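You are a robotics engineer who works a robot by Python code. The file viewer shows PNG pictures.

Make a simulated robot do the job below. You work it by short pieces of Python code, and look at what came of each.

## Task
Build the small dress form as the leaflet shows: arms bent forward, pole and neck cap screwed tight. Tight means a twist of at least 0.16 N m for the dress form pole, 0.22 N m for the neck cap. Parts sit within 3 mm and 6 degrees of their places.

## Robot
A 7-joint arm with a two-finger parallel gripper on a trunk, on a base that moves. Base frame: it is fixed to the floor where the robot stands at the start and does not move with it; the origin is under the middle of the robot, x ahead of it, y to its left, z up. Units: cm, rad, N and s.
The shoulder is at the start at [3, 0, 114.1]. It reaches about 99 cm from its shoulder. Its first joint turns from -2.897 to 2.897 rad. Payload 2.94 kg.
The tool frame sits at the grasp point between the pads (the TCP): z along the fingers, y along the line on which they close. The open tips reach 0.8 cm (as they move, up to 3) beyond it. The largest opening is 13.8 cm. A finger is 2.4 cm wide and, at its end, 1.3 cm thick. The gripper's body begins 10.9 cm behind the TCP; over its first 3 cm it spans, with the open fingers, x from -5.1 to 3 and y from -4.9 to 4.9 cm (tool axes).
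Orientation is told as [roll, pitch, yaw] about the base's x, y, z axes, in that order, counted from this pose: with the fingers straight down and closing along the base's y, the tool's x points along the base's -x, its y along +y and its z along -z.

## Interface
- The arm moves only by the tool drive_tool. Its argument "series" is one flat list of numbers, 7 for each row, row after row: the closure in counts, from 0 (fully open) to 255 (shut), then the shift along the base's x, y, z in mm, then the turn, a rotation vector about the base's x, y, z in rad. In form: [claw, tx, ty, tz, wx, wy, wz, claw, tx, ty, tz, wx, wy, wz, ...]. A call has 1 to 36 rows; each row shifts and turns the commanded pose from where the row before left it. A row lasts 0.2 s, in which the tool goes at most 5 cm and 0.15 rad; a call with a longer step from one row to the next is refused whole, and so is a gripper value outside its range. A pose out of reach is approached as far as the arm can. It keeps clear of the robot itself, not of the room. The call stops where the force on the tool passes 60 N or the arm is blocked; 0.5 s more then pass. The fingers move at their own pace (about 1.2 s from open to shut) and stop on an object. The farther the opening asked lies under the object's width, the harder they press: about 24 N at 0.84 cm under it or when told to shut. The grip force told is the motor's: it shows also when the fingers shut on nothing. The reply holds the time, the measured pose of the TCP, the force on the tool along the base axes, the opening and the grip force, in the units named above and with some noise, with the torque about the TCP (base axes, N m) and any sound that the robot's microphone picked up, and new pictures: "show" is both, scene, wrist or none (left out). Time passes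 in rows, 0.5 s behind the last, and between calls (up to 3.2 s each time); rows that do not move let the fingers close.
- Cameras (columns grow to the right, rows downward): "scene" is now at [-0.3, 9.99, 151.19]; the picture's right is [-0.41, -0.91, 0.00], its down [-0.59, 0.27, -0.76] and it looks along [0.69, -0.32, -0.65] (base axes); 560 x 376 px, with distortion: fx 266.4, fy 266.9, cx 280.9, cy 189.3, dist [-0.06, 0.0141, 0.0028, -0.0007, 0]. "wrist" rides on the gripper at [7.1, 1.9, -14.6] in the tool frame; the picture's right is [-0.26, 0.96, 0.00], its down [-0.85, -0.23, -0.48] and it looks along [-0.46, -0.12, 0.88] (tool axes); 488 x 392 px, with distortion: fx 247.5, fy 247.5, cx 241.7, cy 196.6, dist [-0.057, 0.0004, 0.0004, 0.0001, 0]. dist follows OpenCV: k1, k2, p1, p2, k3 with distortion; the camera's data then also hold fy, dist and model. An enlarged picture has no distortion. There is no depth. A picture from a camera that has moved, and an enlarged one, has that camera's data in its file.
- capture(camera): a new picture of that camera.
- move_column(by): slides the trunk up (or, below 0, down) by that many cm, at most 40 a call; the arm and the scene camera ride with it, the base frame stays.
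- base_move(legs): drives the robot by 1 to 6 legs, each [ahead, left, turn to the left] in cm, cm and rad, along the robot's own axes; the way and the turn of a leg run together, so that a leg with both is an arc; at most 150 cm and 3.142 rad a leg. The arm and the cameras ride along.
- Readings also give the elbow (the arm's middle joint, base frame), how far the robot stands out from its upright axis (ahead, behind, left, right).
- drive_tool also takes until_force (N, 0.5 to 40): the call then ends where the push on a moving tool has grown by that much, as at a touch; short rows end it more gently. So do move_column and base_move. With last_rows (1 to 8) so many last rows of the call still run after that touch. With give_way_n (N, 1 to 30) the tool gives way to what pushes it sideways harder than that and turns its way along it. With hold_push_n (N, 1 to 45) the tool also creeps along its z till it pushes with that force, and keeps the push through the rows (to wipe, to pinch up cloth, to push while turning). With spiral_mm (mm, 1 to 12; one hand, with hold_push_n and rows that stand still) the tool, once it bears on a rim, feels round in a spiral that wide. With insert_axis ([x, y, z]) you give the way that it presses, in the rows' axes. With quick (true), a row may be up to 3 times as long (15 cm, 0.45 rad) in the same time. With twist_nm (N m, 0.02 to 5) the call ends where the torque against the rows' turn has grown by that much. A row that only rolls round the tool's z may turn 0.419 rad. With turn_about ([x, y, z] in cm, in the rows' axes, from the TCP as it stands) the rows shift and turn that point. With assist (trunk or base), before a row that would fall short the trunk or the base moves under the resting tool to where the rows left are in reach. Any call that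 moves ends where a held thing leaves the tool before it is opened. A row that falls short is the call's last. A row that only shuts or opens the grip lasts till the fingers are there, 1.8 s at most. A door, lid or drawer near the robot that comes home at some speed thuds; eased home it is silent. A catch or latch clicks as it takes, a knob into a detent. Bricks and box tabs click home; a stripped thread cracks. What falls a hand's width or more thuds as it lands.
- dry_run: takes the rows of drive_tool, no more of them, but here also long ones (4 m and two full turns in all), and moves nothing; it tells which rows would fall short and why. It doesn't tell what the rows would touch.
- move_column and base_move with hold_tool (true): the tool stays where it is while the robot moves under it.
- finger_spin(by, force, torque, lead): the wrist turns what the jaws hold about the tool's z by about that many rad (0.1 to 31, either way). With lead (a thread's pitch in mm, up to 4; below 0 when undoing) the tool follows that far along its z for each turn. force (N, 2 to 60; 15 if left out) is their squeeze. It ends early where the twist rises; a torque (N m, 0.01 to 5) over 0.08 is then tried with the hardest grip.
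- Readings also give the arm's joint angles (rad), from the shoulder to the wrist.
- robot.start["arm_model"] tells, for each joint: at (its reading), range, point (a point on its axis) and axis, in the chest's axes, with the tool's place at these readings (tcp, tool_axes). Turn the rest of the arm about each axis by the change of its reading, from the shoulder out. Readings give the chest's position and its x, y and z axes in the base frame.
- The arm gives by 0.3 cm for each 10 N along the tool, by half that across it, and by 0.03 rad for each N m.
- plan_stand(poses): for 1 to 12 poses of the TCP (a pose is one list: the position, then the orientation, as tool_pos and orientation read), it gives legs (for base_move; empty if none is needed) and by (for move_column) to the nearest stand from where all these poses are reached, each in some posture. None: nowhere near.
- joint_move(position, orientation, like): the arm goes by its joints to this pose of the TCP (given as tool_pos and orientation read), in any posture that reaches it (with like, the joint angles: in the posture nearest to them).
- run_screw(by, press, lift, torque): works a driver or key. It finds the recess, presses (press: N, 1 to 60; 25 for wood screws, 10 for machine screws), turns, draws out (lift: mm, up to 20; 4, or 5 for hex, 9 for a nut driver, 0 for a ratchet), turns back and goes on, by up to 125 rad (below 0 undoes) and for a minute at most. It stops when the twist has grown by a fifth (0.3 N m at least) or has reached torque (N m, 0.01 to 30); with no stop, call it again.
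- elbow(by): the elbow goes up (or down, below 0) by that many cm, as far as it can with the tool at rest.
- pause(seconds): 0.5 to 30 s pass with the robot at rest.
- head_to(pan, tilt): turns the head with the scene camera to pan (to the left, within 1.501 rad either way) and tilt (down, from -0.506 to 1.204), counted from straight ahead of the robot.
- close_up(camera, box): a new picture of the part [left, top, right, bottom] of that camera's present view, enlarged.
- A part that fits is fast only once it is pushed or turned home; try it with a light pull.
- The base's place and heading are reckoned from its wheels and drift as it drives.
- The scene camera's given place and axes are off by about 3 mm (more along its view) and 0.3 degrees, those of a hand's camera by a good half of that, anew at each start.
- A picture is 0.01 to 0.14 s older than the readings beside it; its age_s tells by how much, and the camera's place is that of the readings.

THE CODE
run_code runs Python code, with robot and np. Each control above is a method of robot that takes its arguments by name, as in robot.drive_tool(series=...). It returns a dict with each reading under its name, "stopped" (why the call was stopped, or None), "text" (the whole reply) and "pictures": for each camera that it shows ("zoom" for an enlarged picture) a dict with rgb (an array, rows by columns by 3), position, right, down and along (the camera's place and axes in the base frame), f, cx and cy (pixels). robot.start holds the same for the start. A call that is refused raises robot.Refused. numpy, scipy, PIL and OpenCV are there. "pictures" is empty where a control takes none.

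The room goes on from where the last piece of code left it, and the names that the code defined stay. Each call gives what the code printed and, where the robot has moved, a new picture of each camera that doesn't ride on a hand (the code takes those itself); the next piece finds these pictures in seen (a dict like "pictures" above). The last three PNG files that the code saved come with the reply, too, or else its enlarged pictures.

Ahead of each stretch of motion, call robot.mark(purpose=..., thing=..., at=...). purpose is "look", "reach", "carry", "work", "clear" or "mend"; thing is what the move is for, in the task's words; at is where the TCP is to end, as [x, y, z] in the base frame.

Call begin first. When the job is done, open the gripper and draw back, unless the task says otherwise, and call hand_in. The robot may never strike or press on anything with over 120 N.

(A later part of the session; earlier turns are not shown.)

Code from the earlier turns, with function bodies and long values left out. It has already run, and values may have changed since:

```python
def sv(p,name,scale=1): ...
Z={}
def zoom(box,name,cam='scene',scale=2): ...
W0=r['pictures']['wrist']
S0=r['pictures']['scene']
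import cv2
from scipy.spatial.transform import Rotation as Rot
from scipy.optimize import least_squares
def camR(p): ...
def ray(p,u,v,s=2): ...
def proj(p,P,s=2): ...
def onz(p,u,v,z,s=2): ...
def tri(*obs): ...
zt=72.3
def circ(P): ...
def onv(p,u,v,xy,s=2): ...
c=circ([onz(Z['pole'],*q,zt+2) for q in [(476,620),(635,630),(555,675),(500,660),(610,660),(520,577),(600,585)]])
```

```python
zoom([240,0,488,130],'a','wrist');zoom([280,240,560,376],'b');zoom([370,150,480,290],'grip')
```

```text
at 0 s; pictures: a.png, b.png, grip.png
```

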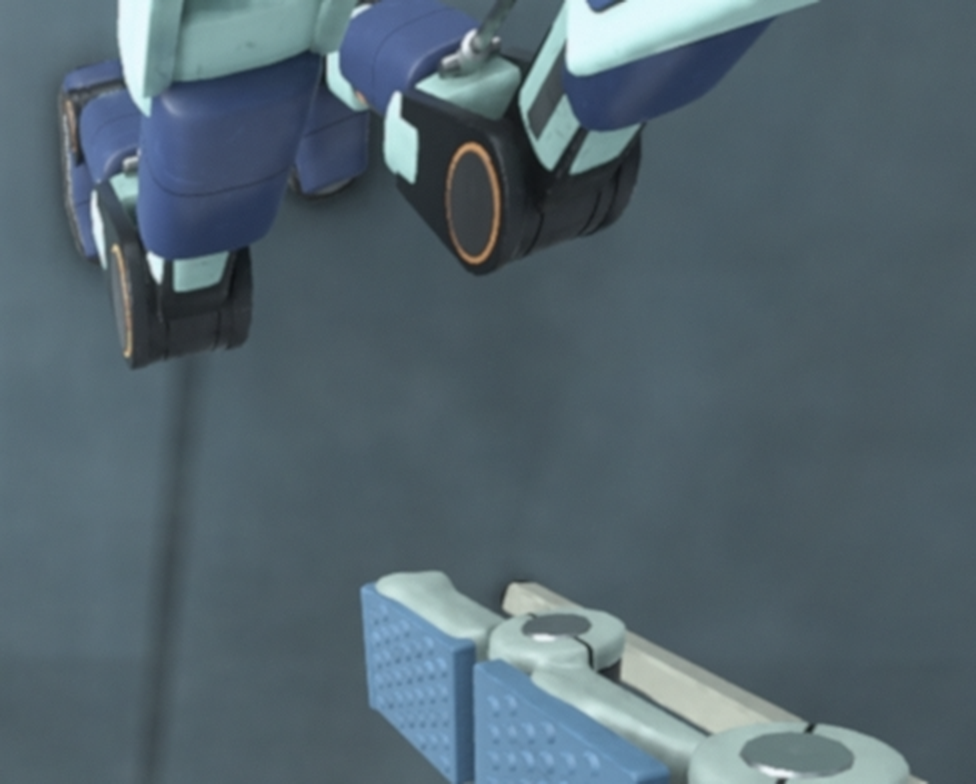

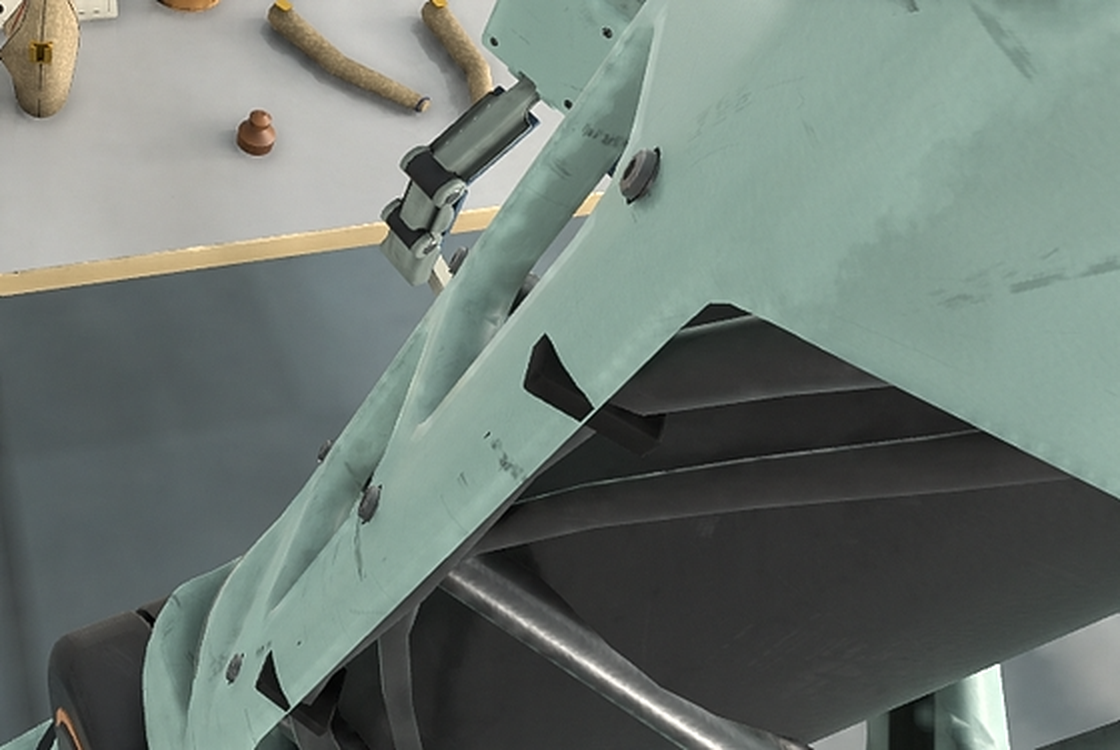

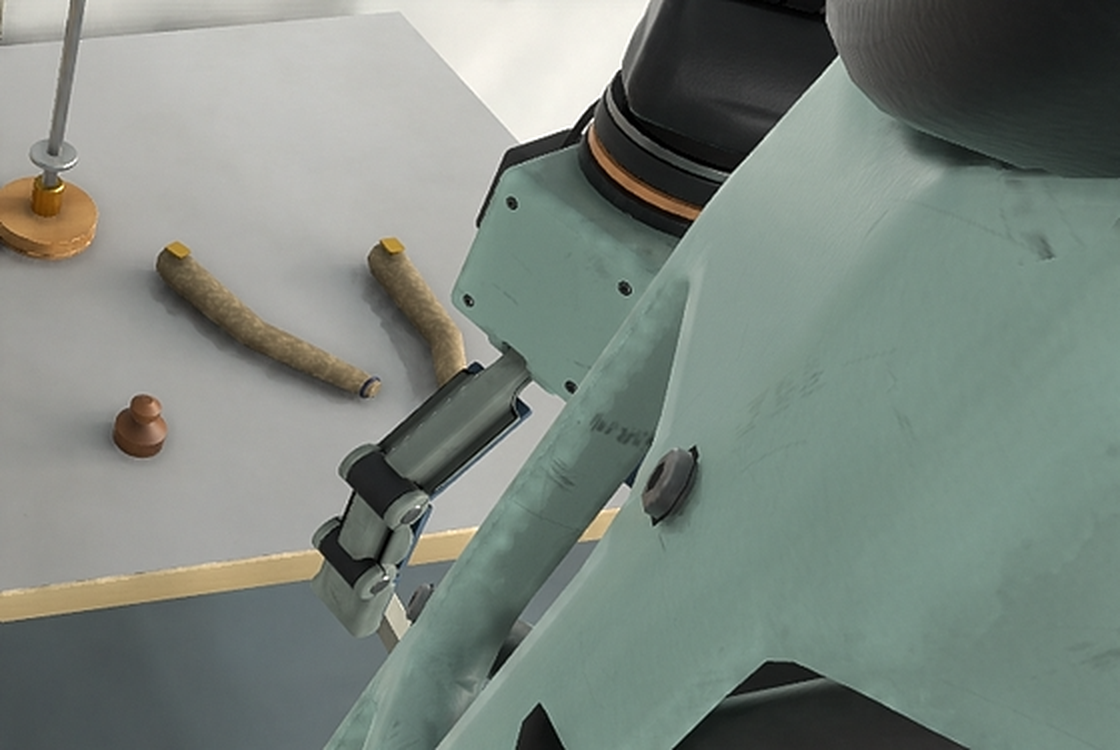

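```python
AM=robot.start['arm_model']
Q0=np.array(AM['at']);QR=np.array(AM['range']);PT=np.array(AM['point']);AX=np.array(AM['axis']);AX/=np.linalg.norm(AX,axis=1)[:,None]
R0=np.diag([-1.,1,-1])
def rv(v): return Rot.from_rotvec(v).as_matrix()
def Rz(a): return rv([0,0,a])
def fk(q,all=False):
    R=np.eye(3);t=np.zeros(3);pts=[];axs=[]
    for i in range(7):
        pts.append(R@PT[i]+t);axs.append(R@AX[i])
        Ri=cv2.Rodrigues(AX[i]*(q[i]-Q0[i]))[0]; t=t+R@(PT[i]-Ri@PT[i]); R=R@Ri
    p=R@np.array(AM['tcp'])+t
    return (p,R@R0,np.array(pts),np.array(axs)) if all else (p,R@R0)
def ori2R(o): return Rot.from_euler('xyz',o).as_matrix()@R0
def R2ori(R): return Rot.from_matrix(R@R0.T).as_euler('xyz')
def toolR(z,x):
    z=np.array(z,float);z/=np.linalg.norm(z);x=np.array(x,float);x=x-z*(x@z);x/=np.linalg.norm(x);return np.stack([x,np.cross(z,x),z],1)
def ik(p,R,chest,head,q0,w=0.02):
    pc=Rz(-head)@(np.array(p)-chest);Rc=Rz(-head)@R
    def f(q):
        a,B=fk(q);return np.r_[(a-pc)/10,Rot.from_matrix(B@Rc.T).as_rotvec()*2,w*(q-q0)]
    s=least_squares(f,np.clip(q0,QR[:,0]+.02,QR[:,1]-.02),bounds=(QR[:,0]+.01,QR[:,1]-.01));return s.x,np.linalg.norm(s.fun[:6])
A=Z['arms']
for n,q in [('sh1',(205,245)),('el1',(408,408)),('wr1',(712,550)),('sh2',(760,235)),('el2',(910,425)),('f2',(928,520))]:
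    print(n,onz(A,*q,73.9))
print(tri((A,408,408),(Z['warms'],482,370)))
Hd=-0.27;U=np.array([np.cos(Hd),np.sin(Hd),0]);V=np.array([-np.sin(Hd),np.cos(Hd),0]);UP=np.array([0,0,1.])
for nm,P,a in [('arm1',[62,-53.3,74.8],0.08),('arm2',[55,-69,74.8],-0.3)]:
  for b in (35,45):
    d=np.array([np.cos(a),np.sin(a),0]);bb=np.radians(b)
    R=toolR(-d*np.cos(bb)-UP*np.sin(bb),UP)
    r=robot.plan_stand(poses=[list(P)+list(map(float,R2ori(R)))]);print(nm,b,r['text'])
r=robot.plan_stand(poses=[[72.8,-47.2,106,0,0,0],[73.5,22.2,110,0,0,0]]);print(r['text'])
```

```text
sh1 [ 62.132 -53.223  73.9  ]
el1 [ 53.771 -54.398  73.9  ]
wr1 [ 45.604 -58.642  73.9  ]
sh2 [ 55.285 -69.346  73.9  ]
el2 [ 47.033 -67.481  73.9  ]
f2 [ 43.922 -65.127  73.9  ]
(array([ 53.494, -54.065,  74.314]), array([0.011, 0.011]))
arm1 35 legs: [[30.0, -22.5, 0.0], [0.0, 0.0, -0.262]]
by: -20.0
arm1 45 legs: [[30.0, -22.5, 0.0], [0.0, 0.0, -0.262]]
by: -10.0
arm2 35 legs: [[22.5, -45.0, 0.0]]
by: -30.0
arm2 45 legs: [[22.5, -45.0, 0.0], [0.0, 0.0, -0.262]]
by: -10.0
legs: [[30.0, -7.5, 0.0], [0.0, 0.0, -0.262]]
by: 0.0
at 0 s; pictures: scene
```

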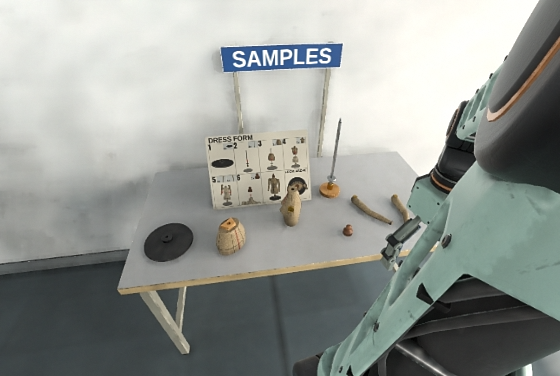

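```python
for P in ([110,-30,90],[120,-33,90],[130,-36,90]):
    print(P,robot.plan_stand(poses=[P+[0,0,0]])['text'].replace('\n',' '))
def uv(P): P=np.array(P,float); return np.array([P[:2]@U[:2],P[:2]@V[:2]])
for v in (-6,-2,2,6):
  for h in (114,120):
    ch=U*17.5+V*v+UP*h
    out=[]
    for nm,P in [('pole',[72.8,-47.2,107]),('poleup',[72.8,-47.2,112]),('base',[73.5,22.2,110]),('torsoup',[73.5,22.2,129]),('cap',[50,-41,76]),('a1',[56,-54,76]),('a2',[48,-68,76])]:
        w=np.array(P)+UP*27.2; out.append((nm,round(float(np.linalg.norm(w-ch-U*3)),1)))
    print(v,h,out)
q=Q0.copy()
for q4 in (0.035,.2,.4,.6,.8,1):
    q[3]=q4;print(q4,np.linalg.norm(fk(q,True)[2][5]-PT[1]))
print(fk(np.zeros(7),True))
```

```text
[110, -30, 90] legs: None by: None
[120, -33, 90] legs: None by: None
[130, -36, 90] legs: None by: None
-6 114 [('pole', 68.5), ('poleup', 70.1), ('base', 68.7), ('torsoup', 77.2), ('cap', 44.9), ('a1', 58.1), ('a2', 65.0)]
-6 120 [('pole', 66.9), ('poleup', 68.2), ('base', 66.9), ('torsoup', 74.1), ('cap', 46.7), ('a1', 59.5), ('a2', 66.3)]
-2 114 [('pole', 69.7), ('poleup', 71.3), ('base', 66.0), ('torsoup', 74.9), ('cap', 46.8), ('a1', 60.3), ('a2', 68.0)]
-2 120 [('pole', 68.2), ('poleup', 69.5), ('base', 64.2), ('torsoup', 71.6), ('cap', 48.6), ('a1', 61.7), ('a2', 69.2)]
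2 114 [('pole', 71.2), ('poleup', 72.8), ('base', 63.5), ('torsoup', 72.6), ('cap', 49.0), ('a1', 62.8), ('a2', 71.0)]
2 120 [('pole', 69.7), ('poleup', 70.9), ('base', 61.6), ('torsoup', 69.3), ('cap', 50.7), ('a1', 64.1), ('a2', 72.1)]
6 114 [('pole', 72.9), ('poleup', 74.4), ('base', 61.1), ('torsoup', 70.6), ('cap', 51.4), ('a1', 65.3), ('a2', 74.1)]
6 120 [('pole', 71.5), ('poleup', 72.6), ('base', 59.1), ('torsoup', 67.1), ('cap', 53.0), ('a1', 66.6), ('a2', 75.2)]
0.035 71.11424262468407
0.2 71.33331773255426
0.4 70.94855318128754
0.6 69.85503590491584
0.8 68.06369877670427
1 65.59245237743347
(array([ 3.012, -0.009, 98.205]), array([[ 1.,  0., -0.],
       [-0.,  1., -0.],
       [ 0.,  0.,  1.]]), array([[  3.   ,   0.   , -14.   ],
       [  3.   ,   0.   ,   0.   ],
       [  3.001,   0.002,  10.799],
       [  6.425,   0.003,  36.003],
       [  3.008,  -0.005,  47.204],
       [  3.012,  -0.003,  71.005],
       [  3.012,  -0.004,  78.005]]), array([[ 0.,  0., -1.],
       [ 0.,  1.,  0.],
       [ 0., -0.,  1.],
       [ 0.,  1.,  0.],
       [ 0., -0.,  1.],
       [ 0.,  1.,  0.],
       [-0., -0.,  1.]]))
at 0 s; pictures: scene
```

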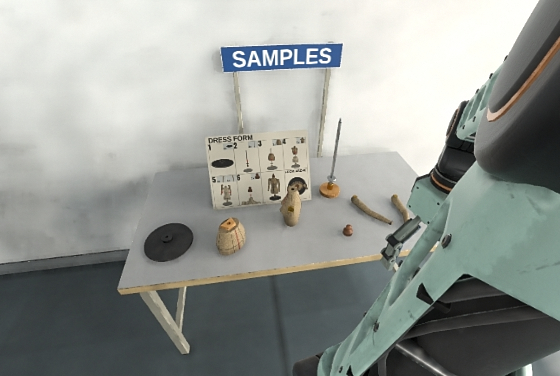

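```python
for P in ([-110,30,90],[30,110,90],[-120,33,90],[90,-25,90],[95,-26,90],[100,-28,90],[103,-29,90],[106,-29,90]):
    r=robot.plan_stand(poses=[P+[0,0,0]]);print(P,r['text'].replace('\n',' '), uv(r['legs'][0]) if r.get('legs') else None)
```

```text
[-110, 30, 90] legs: [[-60.0, 15.0, 0.0]] by: 0.0 [-61.827  -1.547]
[30, 110, 90] legs: [[0.0, 60.0, 0.0]] by: 0.0 [-16.004  57.826]
[-120, 33, 90] legs: [[-67.5, 22.5, 0.0]] by: 0.0 [-71.056   3.68 ]
[90, -25, 90] legs: [[37.5, 0.0, 0.0], [0.0, 0.0, -0.262]] by: -10.0 [36.141 10.002]
[95, -26, 90] legs: [[37.5, 0.0, 0.0], [0.0, 0.0, -0.262]] by: -10.0 [36.141 10.002]
[100, -28, 90] legs: [[37.5, 0.0, 0.0], [0.0, 0.0, -0.262]] by: -10.0 [36.141 10.002]
[103, -29, 90] legs: None by: None None
[106, -29, 90] legs: None by: None None
at 0 s; pictures: scene
```

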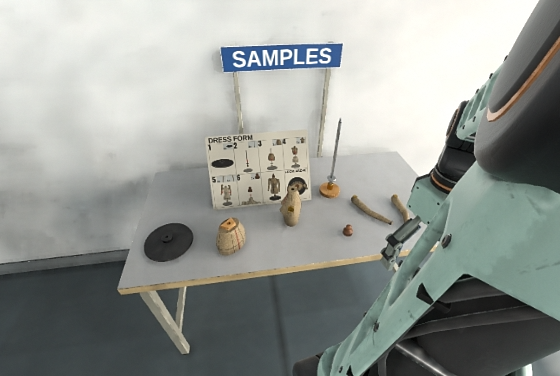

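```python
zoom([60,185,190,305],'fL','wrist');zoom([325,125,445,240],'fR','wrist')
r=robot.capture(camera='wrist');print(r['text']);print(r.keys())
```

```text
taken
dict_keys(['stopped', 'text', 'taken', 'pictures'])
at 0 s; pictures: fL.png, fR.png
```

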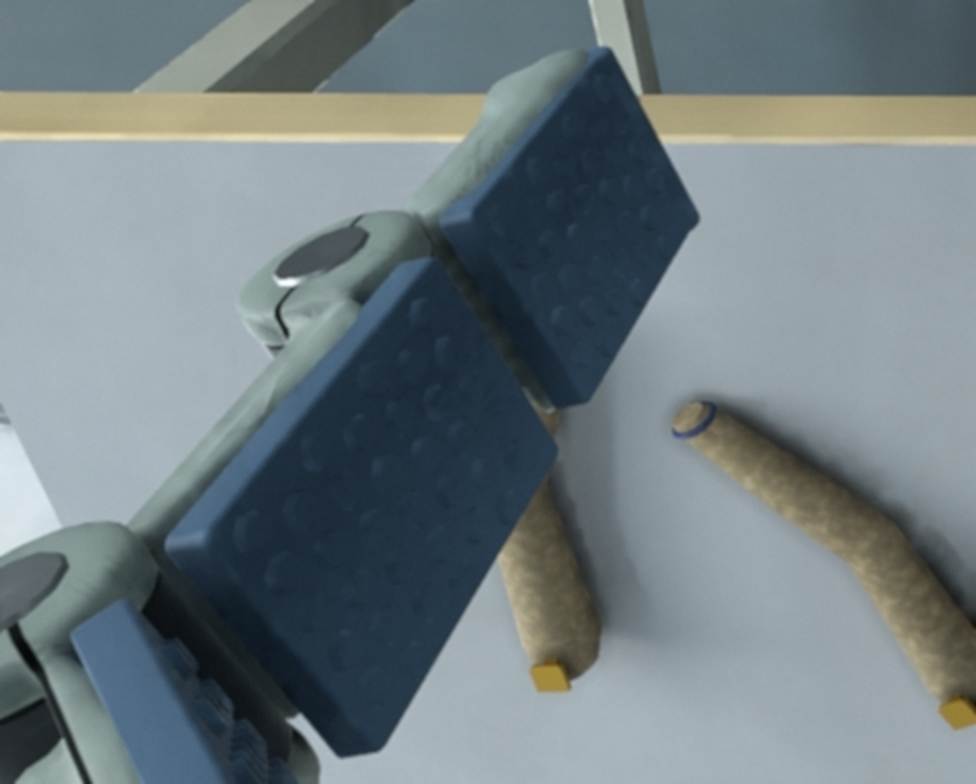

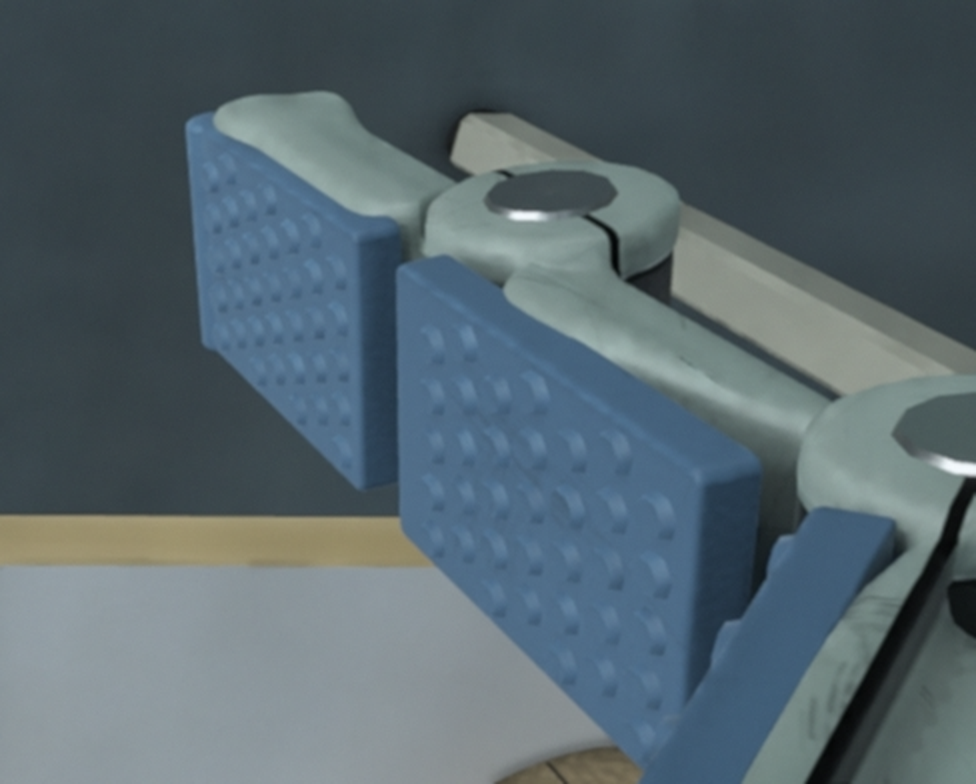

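```python
st=robot.start
def totool(p,r):
    R=ori2R(r['orientation']);t=np.array(r['tool_pos']);q=dict(p)
    q['position']=R.T@(p['position']-t)
    for k in('right','down','along'):q[k]=R.T@p[k]
    return q
for n in ('fL','fR','warms','wbase'):
    t=totool(Z[n],st);print(Z[n]['position'],t['position'],t['right'],t['down'],t['along'],t['f'],t['cx'],t['cy'])
def onplane(p,u,v,n,c,s=2):
    o,d=ray(p,u,v,s);n=np.array(n,float);return o+d*(c-o@n)/(d@n)
L=totool(Z['fL'],st);Rr=totool(Z['fR'],st)
for q in [(608,47),(701,218),(467,222),(590,402),(432,260),(558,452),(205,550),(382,750)]: print('L',onplane(L,*q,[0,1,0],-6.9))
for q in [(186,124),(202,345),(357,232),(361,488),(397,270),(401,527),(700,478)]: print('R',onplane(Rr,*q,[0,1,0],6.9))
```

```text
[ 11.3  -26.58 121.9 ] [  7.037   2.023 -14.603] [-0.26   0.966  0.   ] [-0.849 -0.228 -0.476] [-0.46  -0.124  0.879] 772.7 621.9 37.4
[ 11.3  -26.58 121.9 ] [  7.037   2.023 -14.603] [-0.26   0.966  0.   ] [-0.849 -0.228 -0.476] [-0.46  -0.124  0.879] 804.1 -239.0 244.5
[ 11.3  -26.58 121.9 ] [  7.037   2.023 -14.603] [-0.26   0.966  0.   ] [-0.849 -0.228 -0.476] [-0.46  -0.124  0.879] 902.9 457.2 -87.8
[ 11.3  -26.58 121.9 ] [  7.037   2.023 -14.603] [-0.26   0.966  0.   ] [-0.849 -0.228 -0.476] [-0.46  -0.124  0.879] 1259.7 -902.5 -149.1
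L [ 1.22  -6.9    0.704]
L [-1.192 -6.9    0.771]
L [ 1.246 -6.9   -2.821]
L [-1.09  -6.9   -2.654]
L [ 1.285 -6.9   -3.471]
L [-1.048 -6.9   -3.418]
L [ 1.263 -6.9   -6.854]
L [-0.985 -6.9   -6.752]
R [1.44  6.9   0.165]
R [-0.871  6.9    0.172]
R [ 1.624  6.9   -3.331]
R [-0.606  6.9   -3.297]
R [ 1.558  6.9   -3.944]
R [-0.582  6.9   -3.964]
R [ 1.661  6.9   -7.237]
at 0 s; pictures: none, as the robot has not moved
```

```python
Hd=-0.268;U=np.array([np.cos(Hd),np.sin(Hd),0]);V=np.array([-np.sin(Hd),np.cos(Hd),0])
tgt=U*32+V*-3; th=Hd
M=np.array([[np.sin(th),-(1-np.cos(th))],[1-np.cos(th),np.sin(th)]])/th
al=np.linalg.solve(M,tgt[:2]);print(tgt,al)
robot.mark(purpose='reach',thing='dress form pole',at=[72.8,-47.2,106.5])
last=robot.base_move(legs=[[float(al[0]),float(al[1]),th]]);print(last['text'])
```

```text
[ 30.063 -11.367   0.   ] [31.406 -7.27 ]
clock: 2.4
tool_pos: [39.76, -43.66, 107.31]
orientation: [0.001, 0.0, -0.266]
wrist_force: [-0.4, -0.7, -1.2]
ft_torque: [0.02, -0.02, 0.03]
grip_width: 13.79
gripper_force: 0.1
joint angles: [0.113, -0.113, -0.911, 2.199, -0.105, 1.014, -0.967]
elbow: [29.43, -13.86, 150.32]
trunk travel left (down, up): [-36.2, 9.2]
robot x, y, heading: [29.2, -11.76, -0.267]
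stands out: [28.3, 28.3, 28.3, 37.9]
chest position: [29.43, -11.37, 114.24]
chest axes: [[0.9649, -0.2627, -0.0001], [0.2627, 0.9649, 0.0], [0.0001, 0.0, 1.0]]
head pan, tilt: [-0.428, 0.709]
at 2 s; pictures: scene
```

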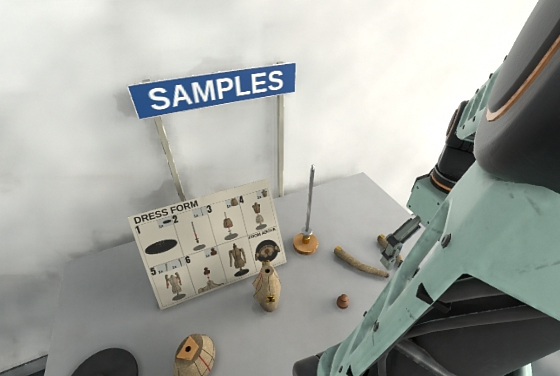

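```python
S1=robot.capture(camera='scene')['pictures']['scene'];print(S1['position'])
W1=robot.capture(camera='wrist')['pictures']['wrist'];print(W1['position'],totool(W1,last)['position'])
W1b=robot.capture(camera='wrist')['pictures']['wrist'];print(W1b['position'],W1b['along'],W1['along'])
zoom([280,160,340,260],'pole1');zoom([235,236,300,316],'torso1');sv(W1,'w1.png',2)
```

```text
[ 31.83  -1.67 151.19]
[ 33.35 -40.13 121.81] [  7.113   1.735 -14.498]
[ 33.35 -40.13 121.81] [ 0.412 -0.241 -0.879] [ 0.412 -0.241 -0.879]
at 2 s; pictures: pole1.png, torso1.png, w1.png
```

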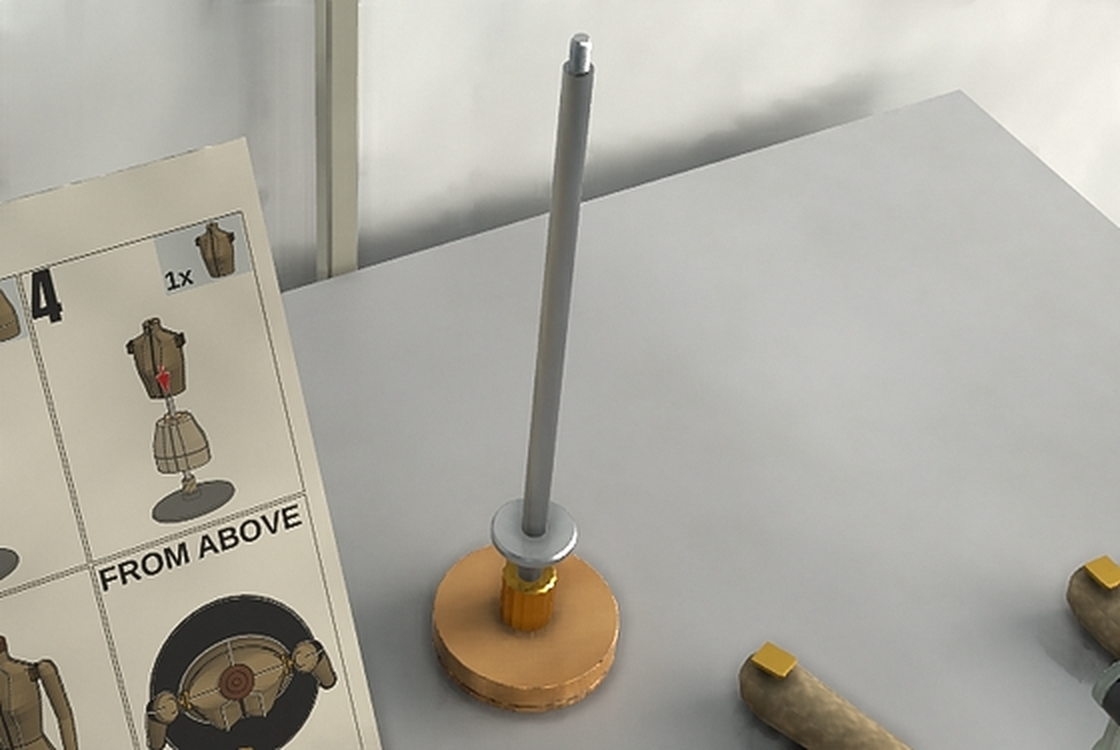

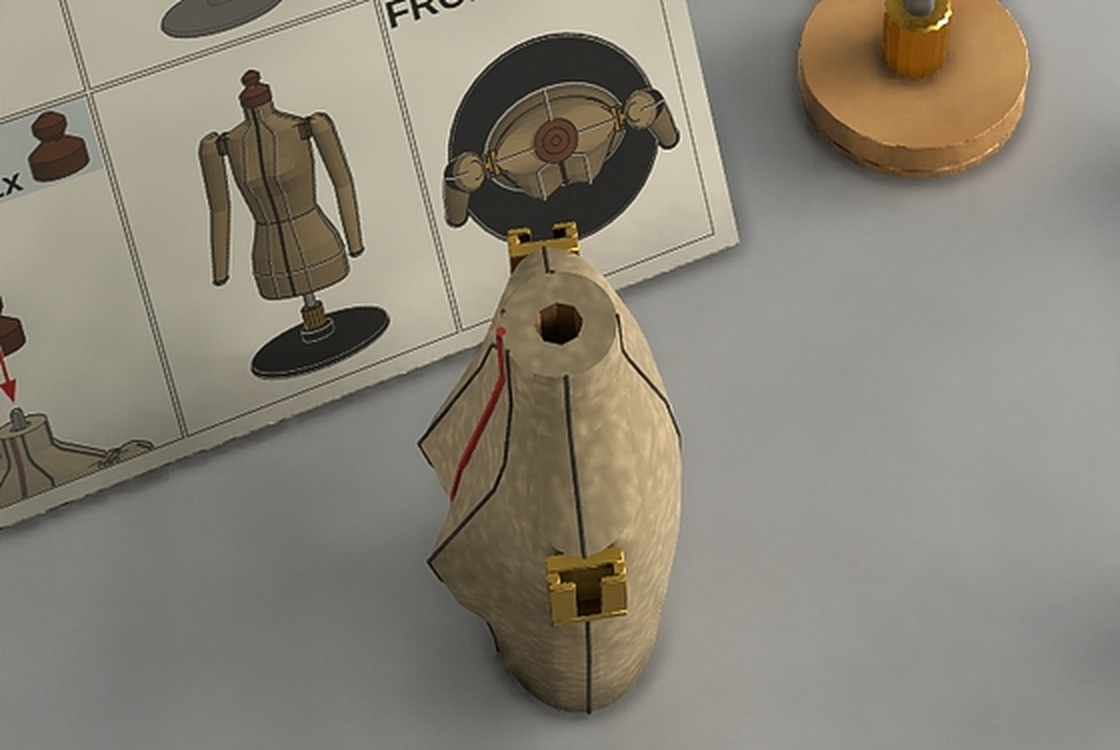

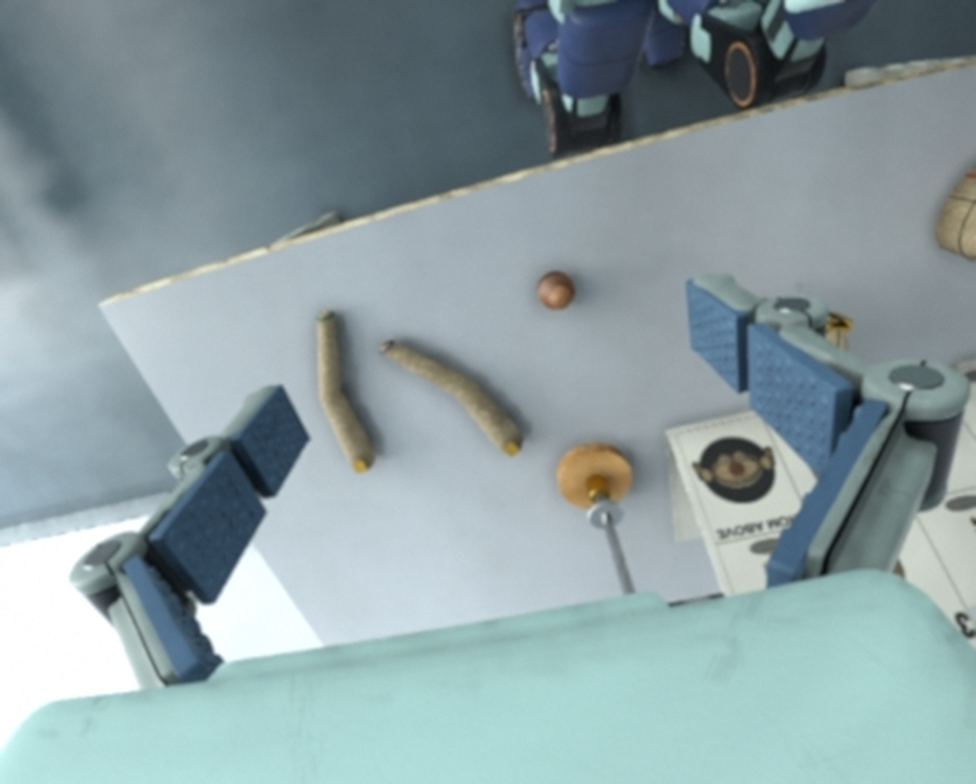

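```python
zoom([145,145,275,245],'warms1','wrist');zoom([325,222,405,290],'arms1');zoom([255,280,285,310],'slot1')
```

```text
at 2 s; pictures: warms1.png, arms1.png, slot1.png
```

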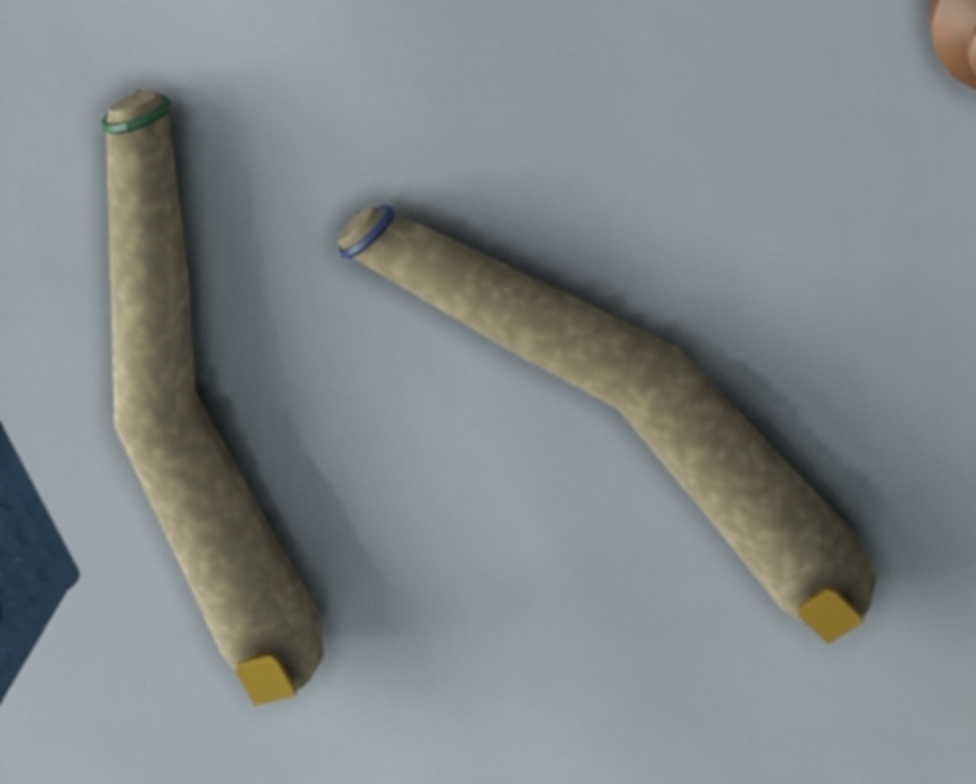

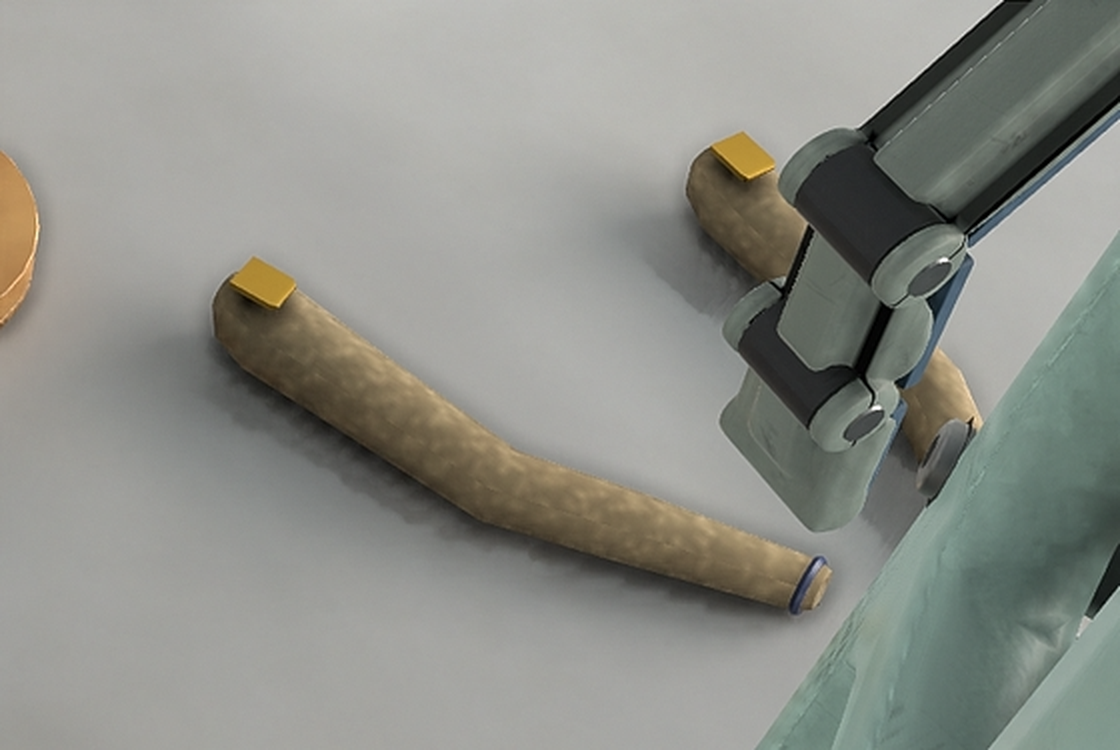

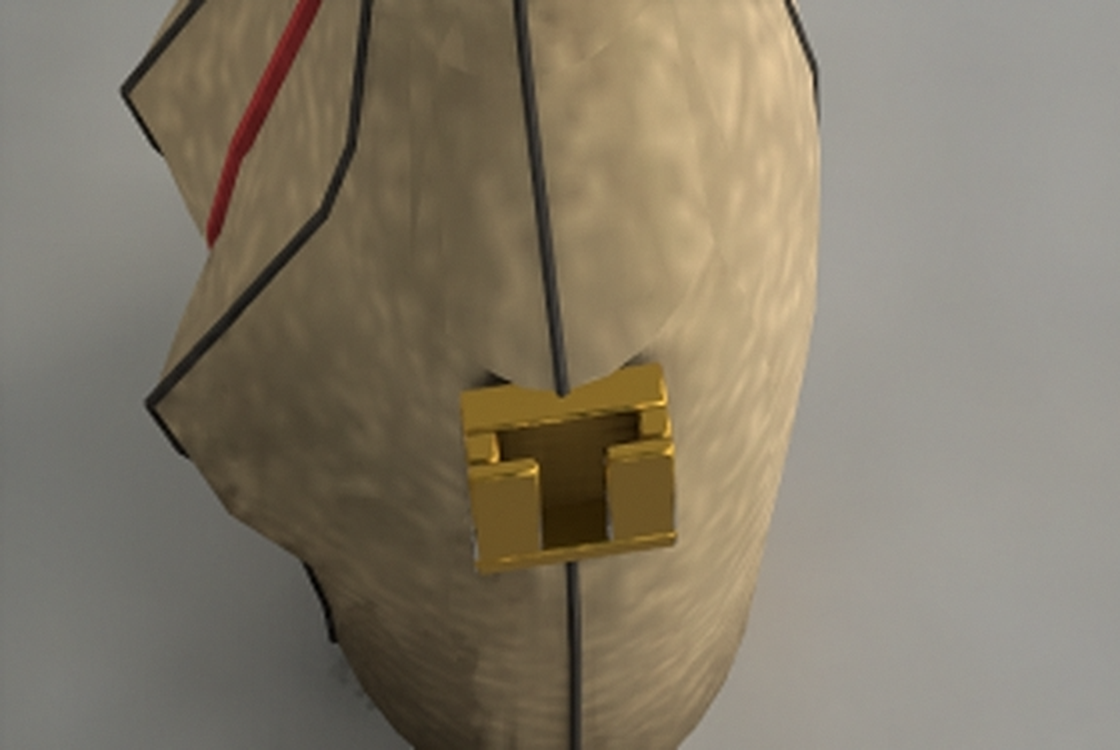

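```python
zoom([255,215,345,300],'wpole1','wrist');zoom([245,115,315,175],'wcap1','wrist');zoom([325,285,360,315],'cap1')
```

```text
at 2 s; pictures: wpole1.png, wcap1.png, cap1.png
```

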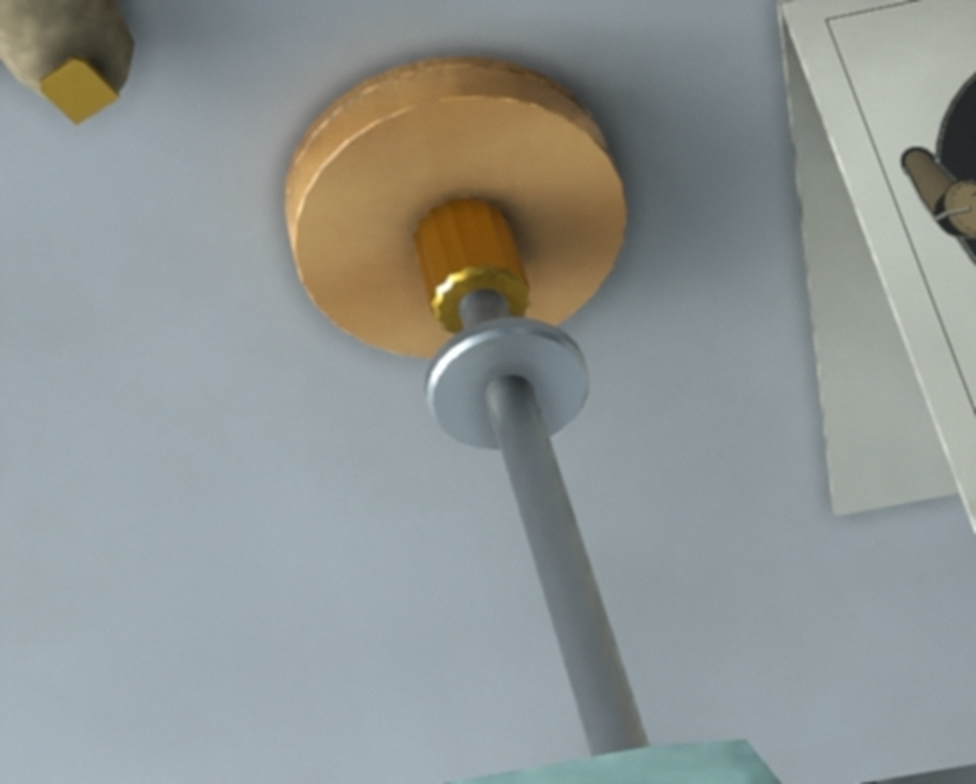

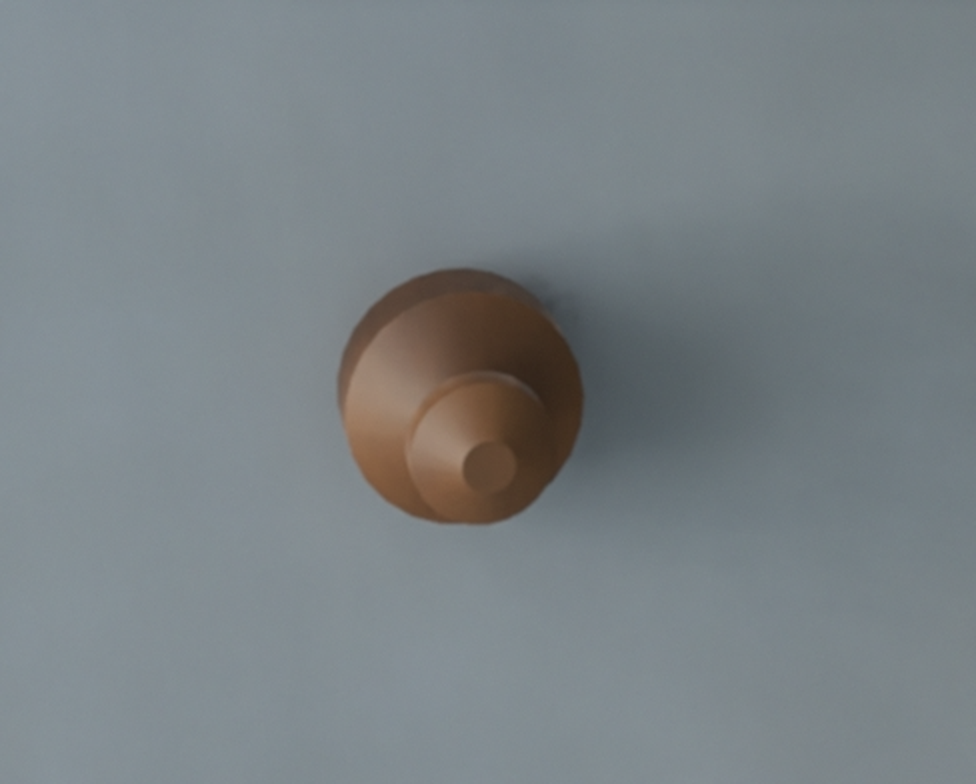

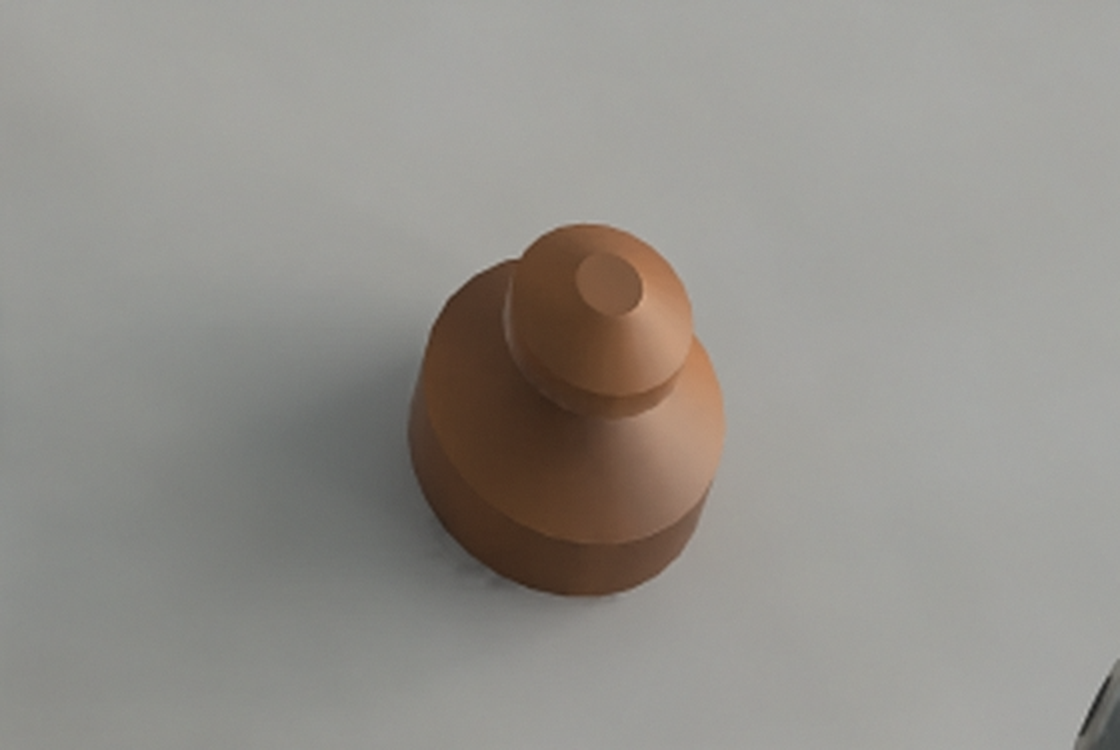

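```python
print('cap',tri((Z['cap1'],609,283),(Z['wcap1'],488,467)))
print('tab1',tri((Z['arms1'],264,281),(Z['warms1'],830,616)))
print('tab2',tri((Z['arms1'],744,155),(Z['warms1'],265,681)))
c=tri((Z['pole1'],534,530),(Z['wpole1'],508,390));print('collar',c)
print('top',onv(Z['pole1'],581,38,c[0]),tri((Z['pole1'],581,38),(Z['pole'],641,69)))
print('collar ss',tri((Z['pole1'],534,530),(Z['pole'],568,538)))
print('neck',tri((Z['torso1'],559,323),(Z['torso'],522,136)))
CP=np.array([7.08,1.91,-14.6])
a_=np.arctan2(0.2604,0.9655);b_=np.arcsin(0.476)
CR=np.stack([[-np.sin(a_),np.cos(a_),0],[-np.cos(b_)*np.cos(a_),-np.cos(b_)*np.sin(a_),-np.sin(b_)],[-np.sin(b_)*np.cos(a_),-np.sin(b_)*np.sin(a_),np.cos(b_)]],1)
def poseof(p):
    R=camR(p)@CR.T; return np.array(p['position'])-R@CP,R
def pose():
    return poseof(robot.capture(camera='wrist')['pictures']['wrist'])
p,R=pose();print(p,R2ori(R),R2ori(poseof(W0)[1]))
from scipy.ndimage import gaussian_filter1d
def rows(wps,claw,start=None,v=4.2,w=0.135,blend=1.0,claw0=None,nmin=2):
    p,R=start if start is not None else pose()
    D=[];ds=0.05
    for P,Rn in wps:
        P=np.array(P,float);Rn=R if Rn is None else Rn
        d=P-p;r=Rot.from_matrix(Rn@R.T).as_rotvec()
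        n=max(1,int(np.ceil(max(np.linalg.norm(d)/v,np.linalg.norm(r)/w)/ds)))
        D.append((p,R,d,r,n));p,R=P,Rn
    Ps=[D[0][0]];Rs=[D[0][1]]
    for p0,Ra,d,r,n in D:
        for i in range(1,n+1): Ps.append(p0+d*i/n);Rs.append(rv(r*i/n)@Ra)
    Ps=np.array(Ps);Qs=Rot.from_matrix(np.array(Rs)).as_quat()
    for i in range(1,len(Qs)):
        if Qs[i]@Qs[i-1]<0:Qs[i]*=-1
    X=np.c_[Ps,Qs];N=len(X)
    if len(D)>1 and blend>0:
        Y=np.r_[2*X[0]-X[:0:-1],X,2*X[-1]-X[-2::-1]];Y=gaussian_filter1d(Y,min(blend/ds*.5,N/5),axis=0,mode='nearest');Y=Y[N-1:2*N-1];Y[0]=X[0];Y[-1]=X[-1];X=Y
    Ls=(N-1)*ds;n=max(nmin,int(np.ceil(Ls+1.7)))
    sp=np.minimum(1,np.minimum(np.arange(1,n+1),np.arange(n,0,-1))*0.4);s=np.r_[0,np.cumsum(sp)]/sp.sum()*(N-1)
    Xi=np.stack([np.interp(s,np.arange(N),X[:,k]) for k in range(7)],1);Ri=Rot.from_quat(Xi[:,3:])
    out=[]
    for i in range(n):
        c=claw if claw0 is None else claw0+(claw-claw0)*min(1,(i+1)/max(1,n-2))
        out.append([int(round(c))]+list((Xi[i+1,:3]-Xi[i,:3])*10)+list((Ri[i+1]*Ri[i].inv()).as_rotvec()))
    return out
def flat(rs): return [float(x) for r in rs for x in r]
def brief(r):
    print(' | '.join(l for l in r['text'].split('\n') if not l.startswith(('stands','chest axes','head','robot x'))),'| stopped:',r['stopped'])
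def run(rs,**k):
    global last
    for i in range(0,len(rs),36):
        last=robot.drive_tool(series=flat(rs[i:i+36]),**k)
        if last['stopped']:break
    brief(last);p,R=pose();print('   pose',p,R2ori(R));return last
def dry(rs):
    if len(rs)>36:
        m=[]
        for i in range(0,len(rs),2):
            g=rs[i:i+2];Rr=Rot.identity()
            for r in g:Rr=Rot.from_rotvec(r[4:])*Rr
            m.append([g[-1][0]]+list(np.sum([r[1:4] for r in g],0))+list(Rr.as_rotvec()))
        return dry(m)
    r=robot.dry_run(series=flat(rs));print(len(rs),r['text']);return r
def down(yaw): return Rz(yaw)@R0
rs=rows([([55,-46,116],down(0.2)),([72.8,-47.2,116],down(0.7))],150,claw0=0)
r=dry(rs);print(r.keys())
```

```text
cap (array([ 49.734, -41.161,  76.164]), array([0.105, 0.105]))
tab1 (array([ 63.024, -53.876,  75.286]), array([0.083, 0.083]))
tab2 (array([ 56.129, -70.2  ,  75.381]), array([0.107, 0.107]))
collar (array([ 73.096, -47.629,  80.122]), array([0.116, 0.116]))
top [ 73.084 -47.639 107.892] (array([ 72.904, -47.381, 108.067]), array([0.053, 0.053]))
collar ss (array([ 72.713, -47.217,  80.591]), array([0.005, 0.005]))
neck (array([ 64.829, -24.355,  88.439]), array([0.016, 0.016]))
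[ 39.694 -43.838 107.218] [ 0.001 -0.001 -0.269] [-0.     0.001 -0.001]
11 every row is in reach
dict_keys(['stopped', 'text', 'every row is in reach', 'pictures'])
at 2 s; pictures: scene
```

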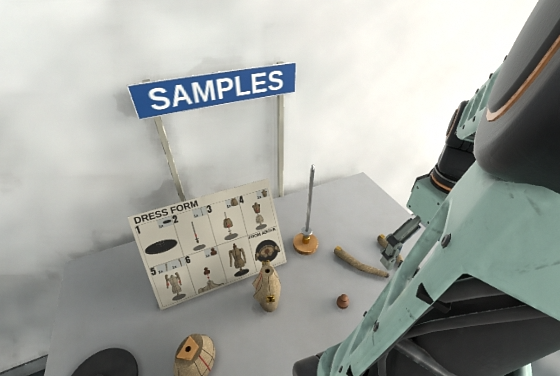

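```python
robot.mark(purpose='reach',thing='dress form pole',at=[72.9,-47.4,104.5])
run(rows([([58,-46,114],down(0.3)),([72.9,-47.4,113],down(0.73))],170,claw0=0))
W2=robot.capture(camera='wrist')['pictures']['wrist'];sv(W2,'w.png',2)
def zat(P,name,cam='scene',half=30):
    p=robot.capture(camera=cam)['pictures'][cam];u,v=proj(p,P,1)[0];H,W=p['rgb'].shape[:2];hx=half*W/H
    u=np.clip(u,hx,W-hx);v=np.clip(v,half,H-half)
    return zoom([float(u-hx),float(v-half),float(u+hx),float(v+half)],name,cam)
zat([72.9,-47.4,110],'p2s');zat([72.9,-47.4,106],'p2w','wrist',75)
```

```text
clock: 4.9 | tool_pos: [72.94, -47.34, 112.97] | orientation: [-0.004, 0.003, 0.732] | wrist_force: [0.4, -0.1, 0.2] | ft_torque: [-0.02, -0.02, 0.0] | grip_width: 4.52 | gripper_force: 0.0 | joint angles: [0.052, 0.508, -0.592, 1.353, 0.276, 1.361, -1.639] | elbow: [50.53, -20.14, 144.21] | joints allow a turn about the tool's z of: [5.061, -1.571] | trunk travel left (down, up): [-36.2, 9.2] | chest position: [29.47, -11.4, 114.19] | stopped: None
   pose [ 73.011 -47.442 113.044] [-0.003  0.004  0.729]
at 5 s; pictures: scene, w.png, p2s.png, p2w.png
```

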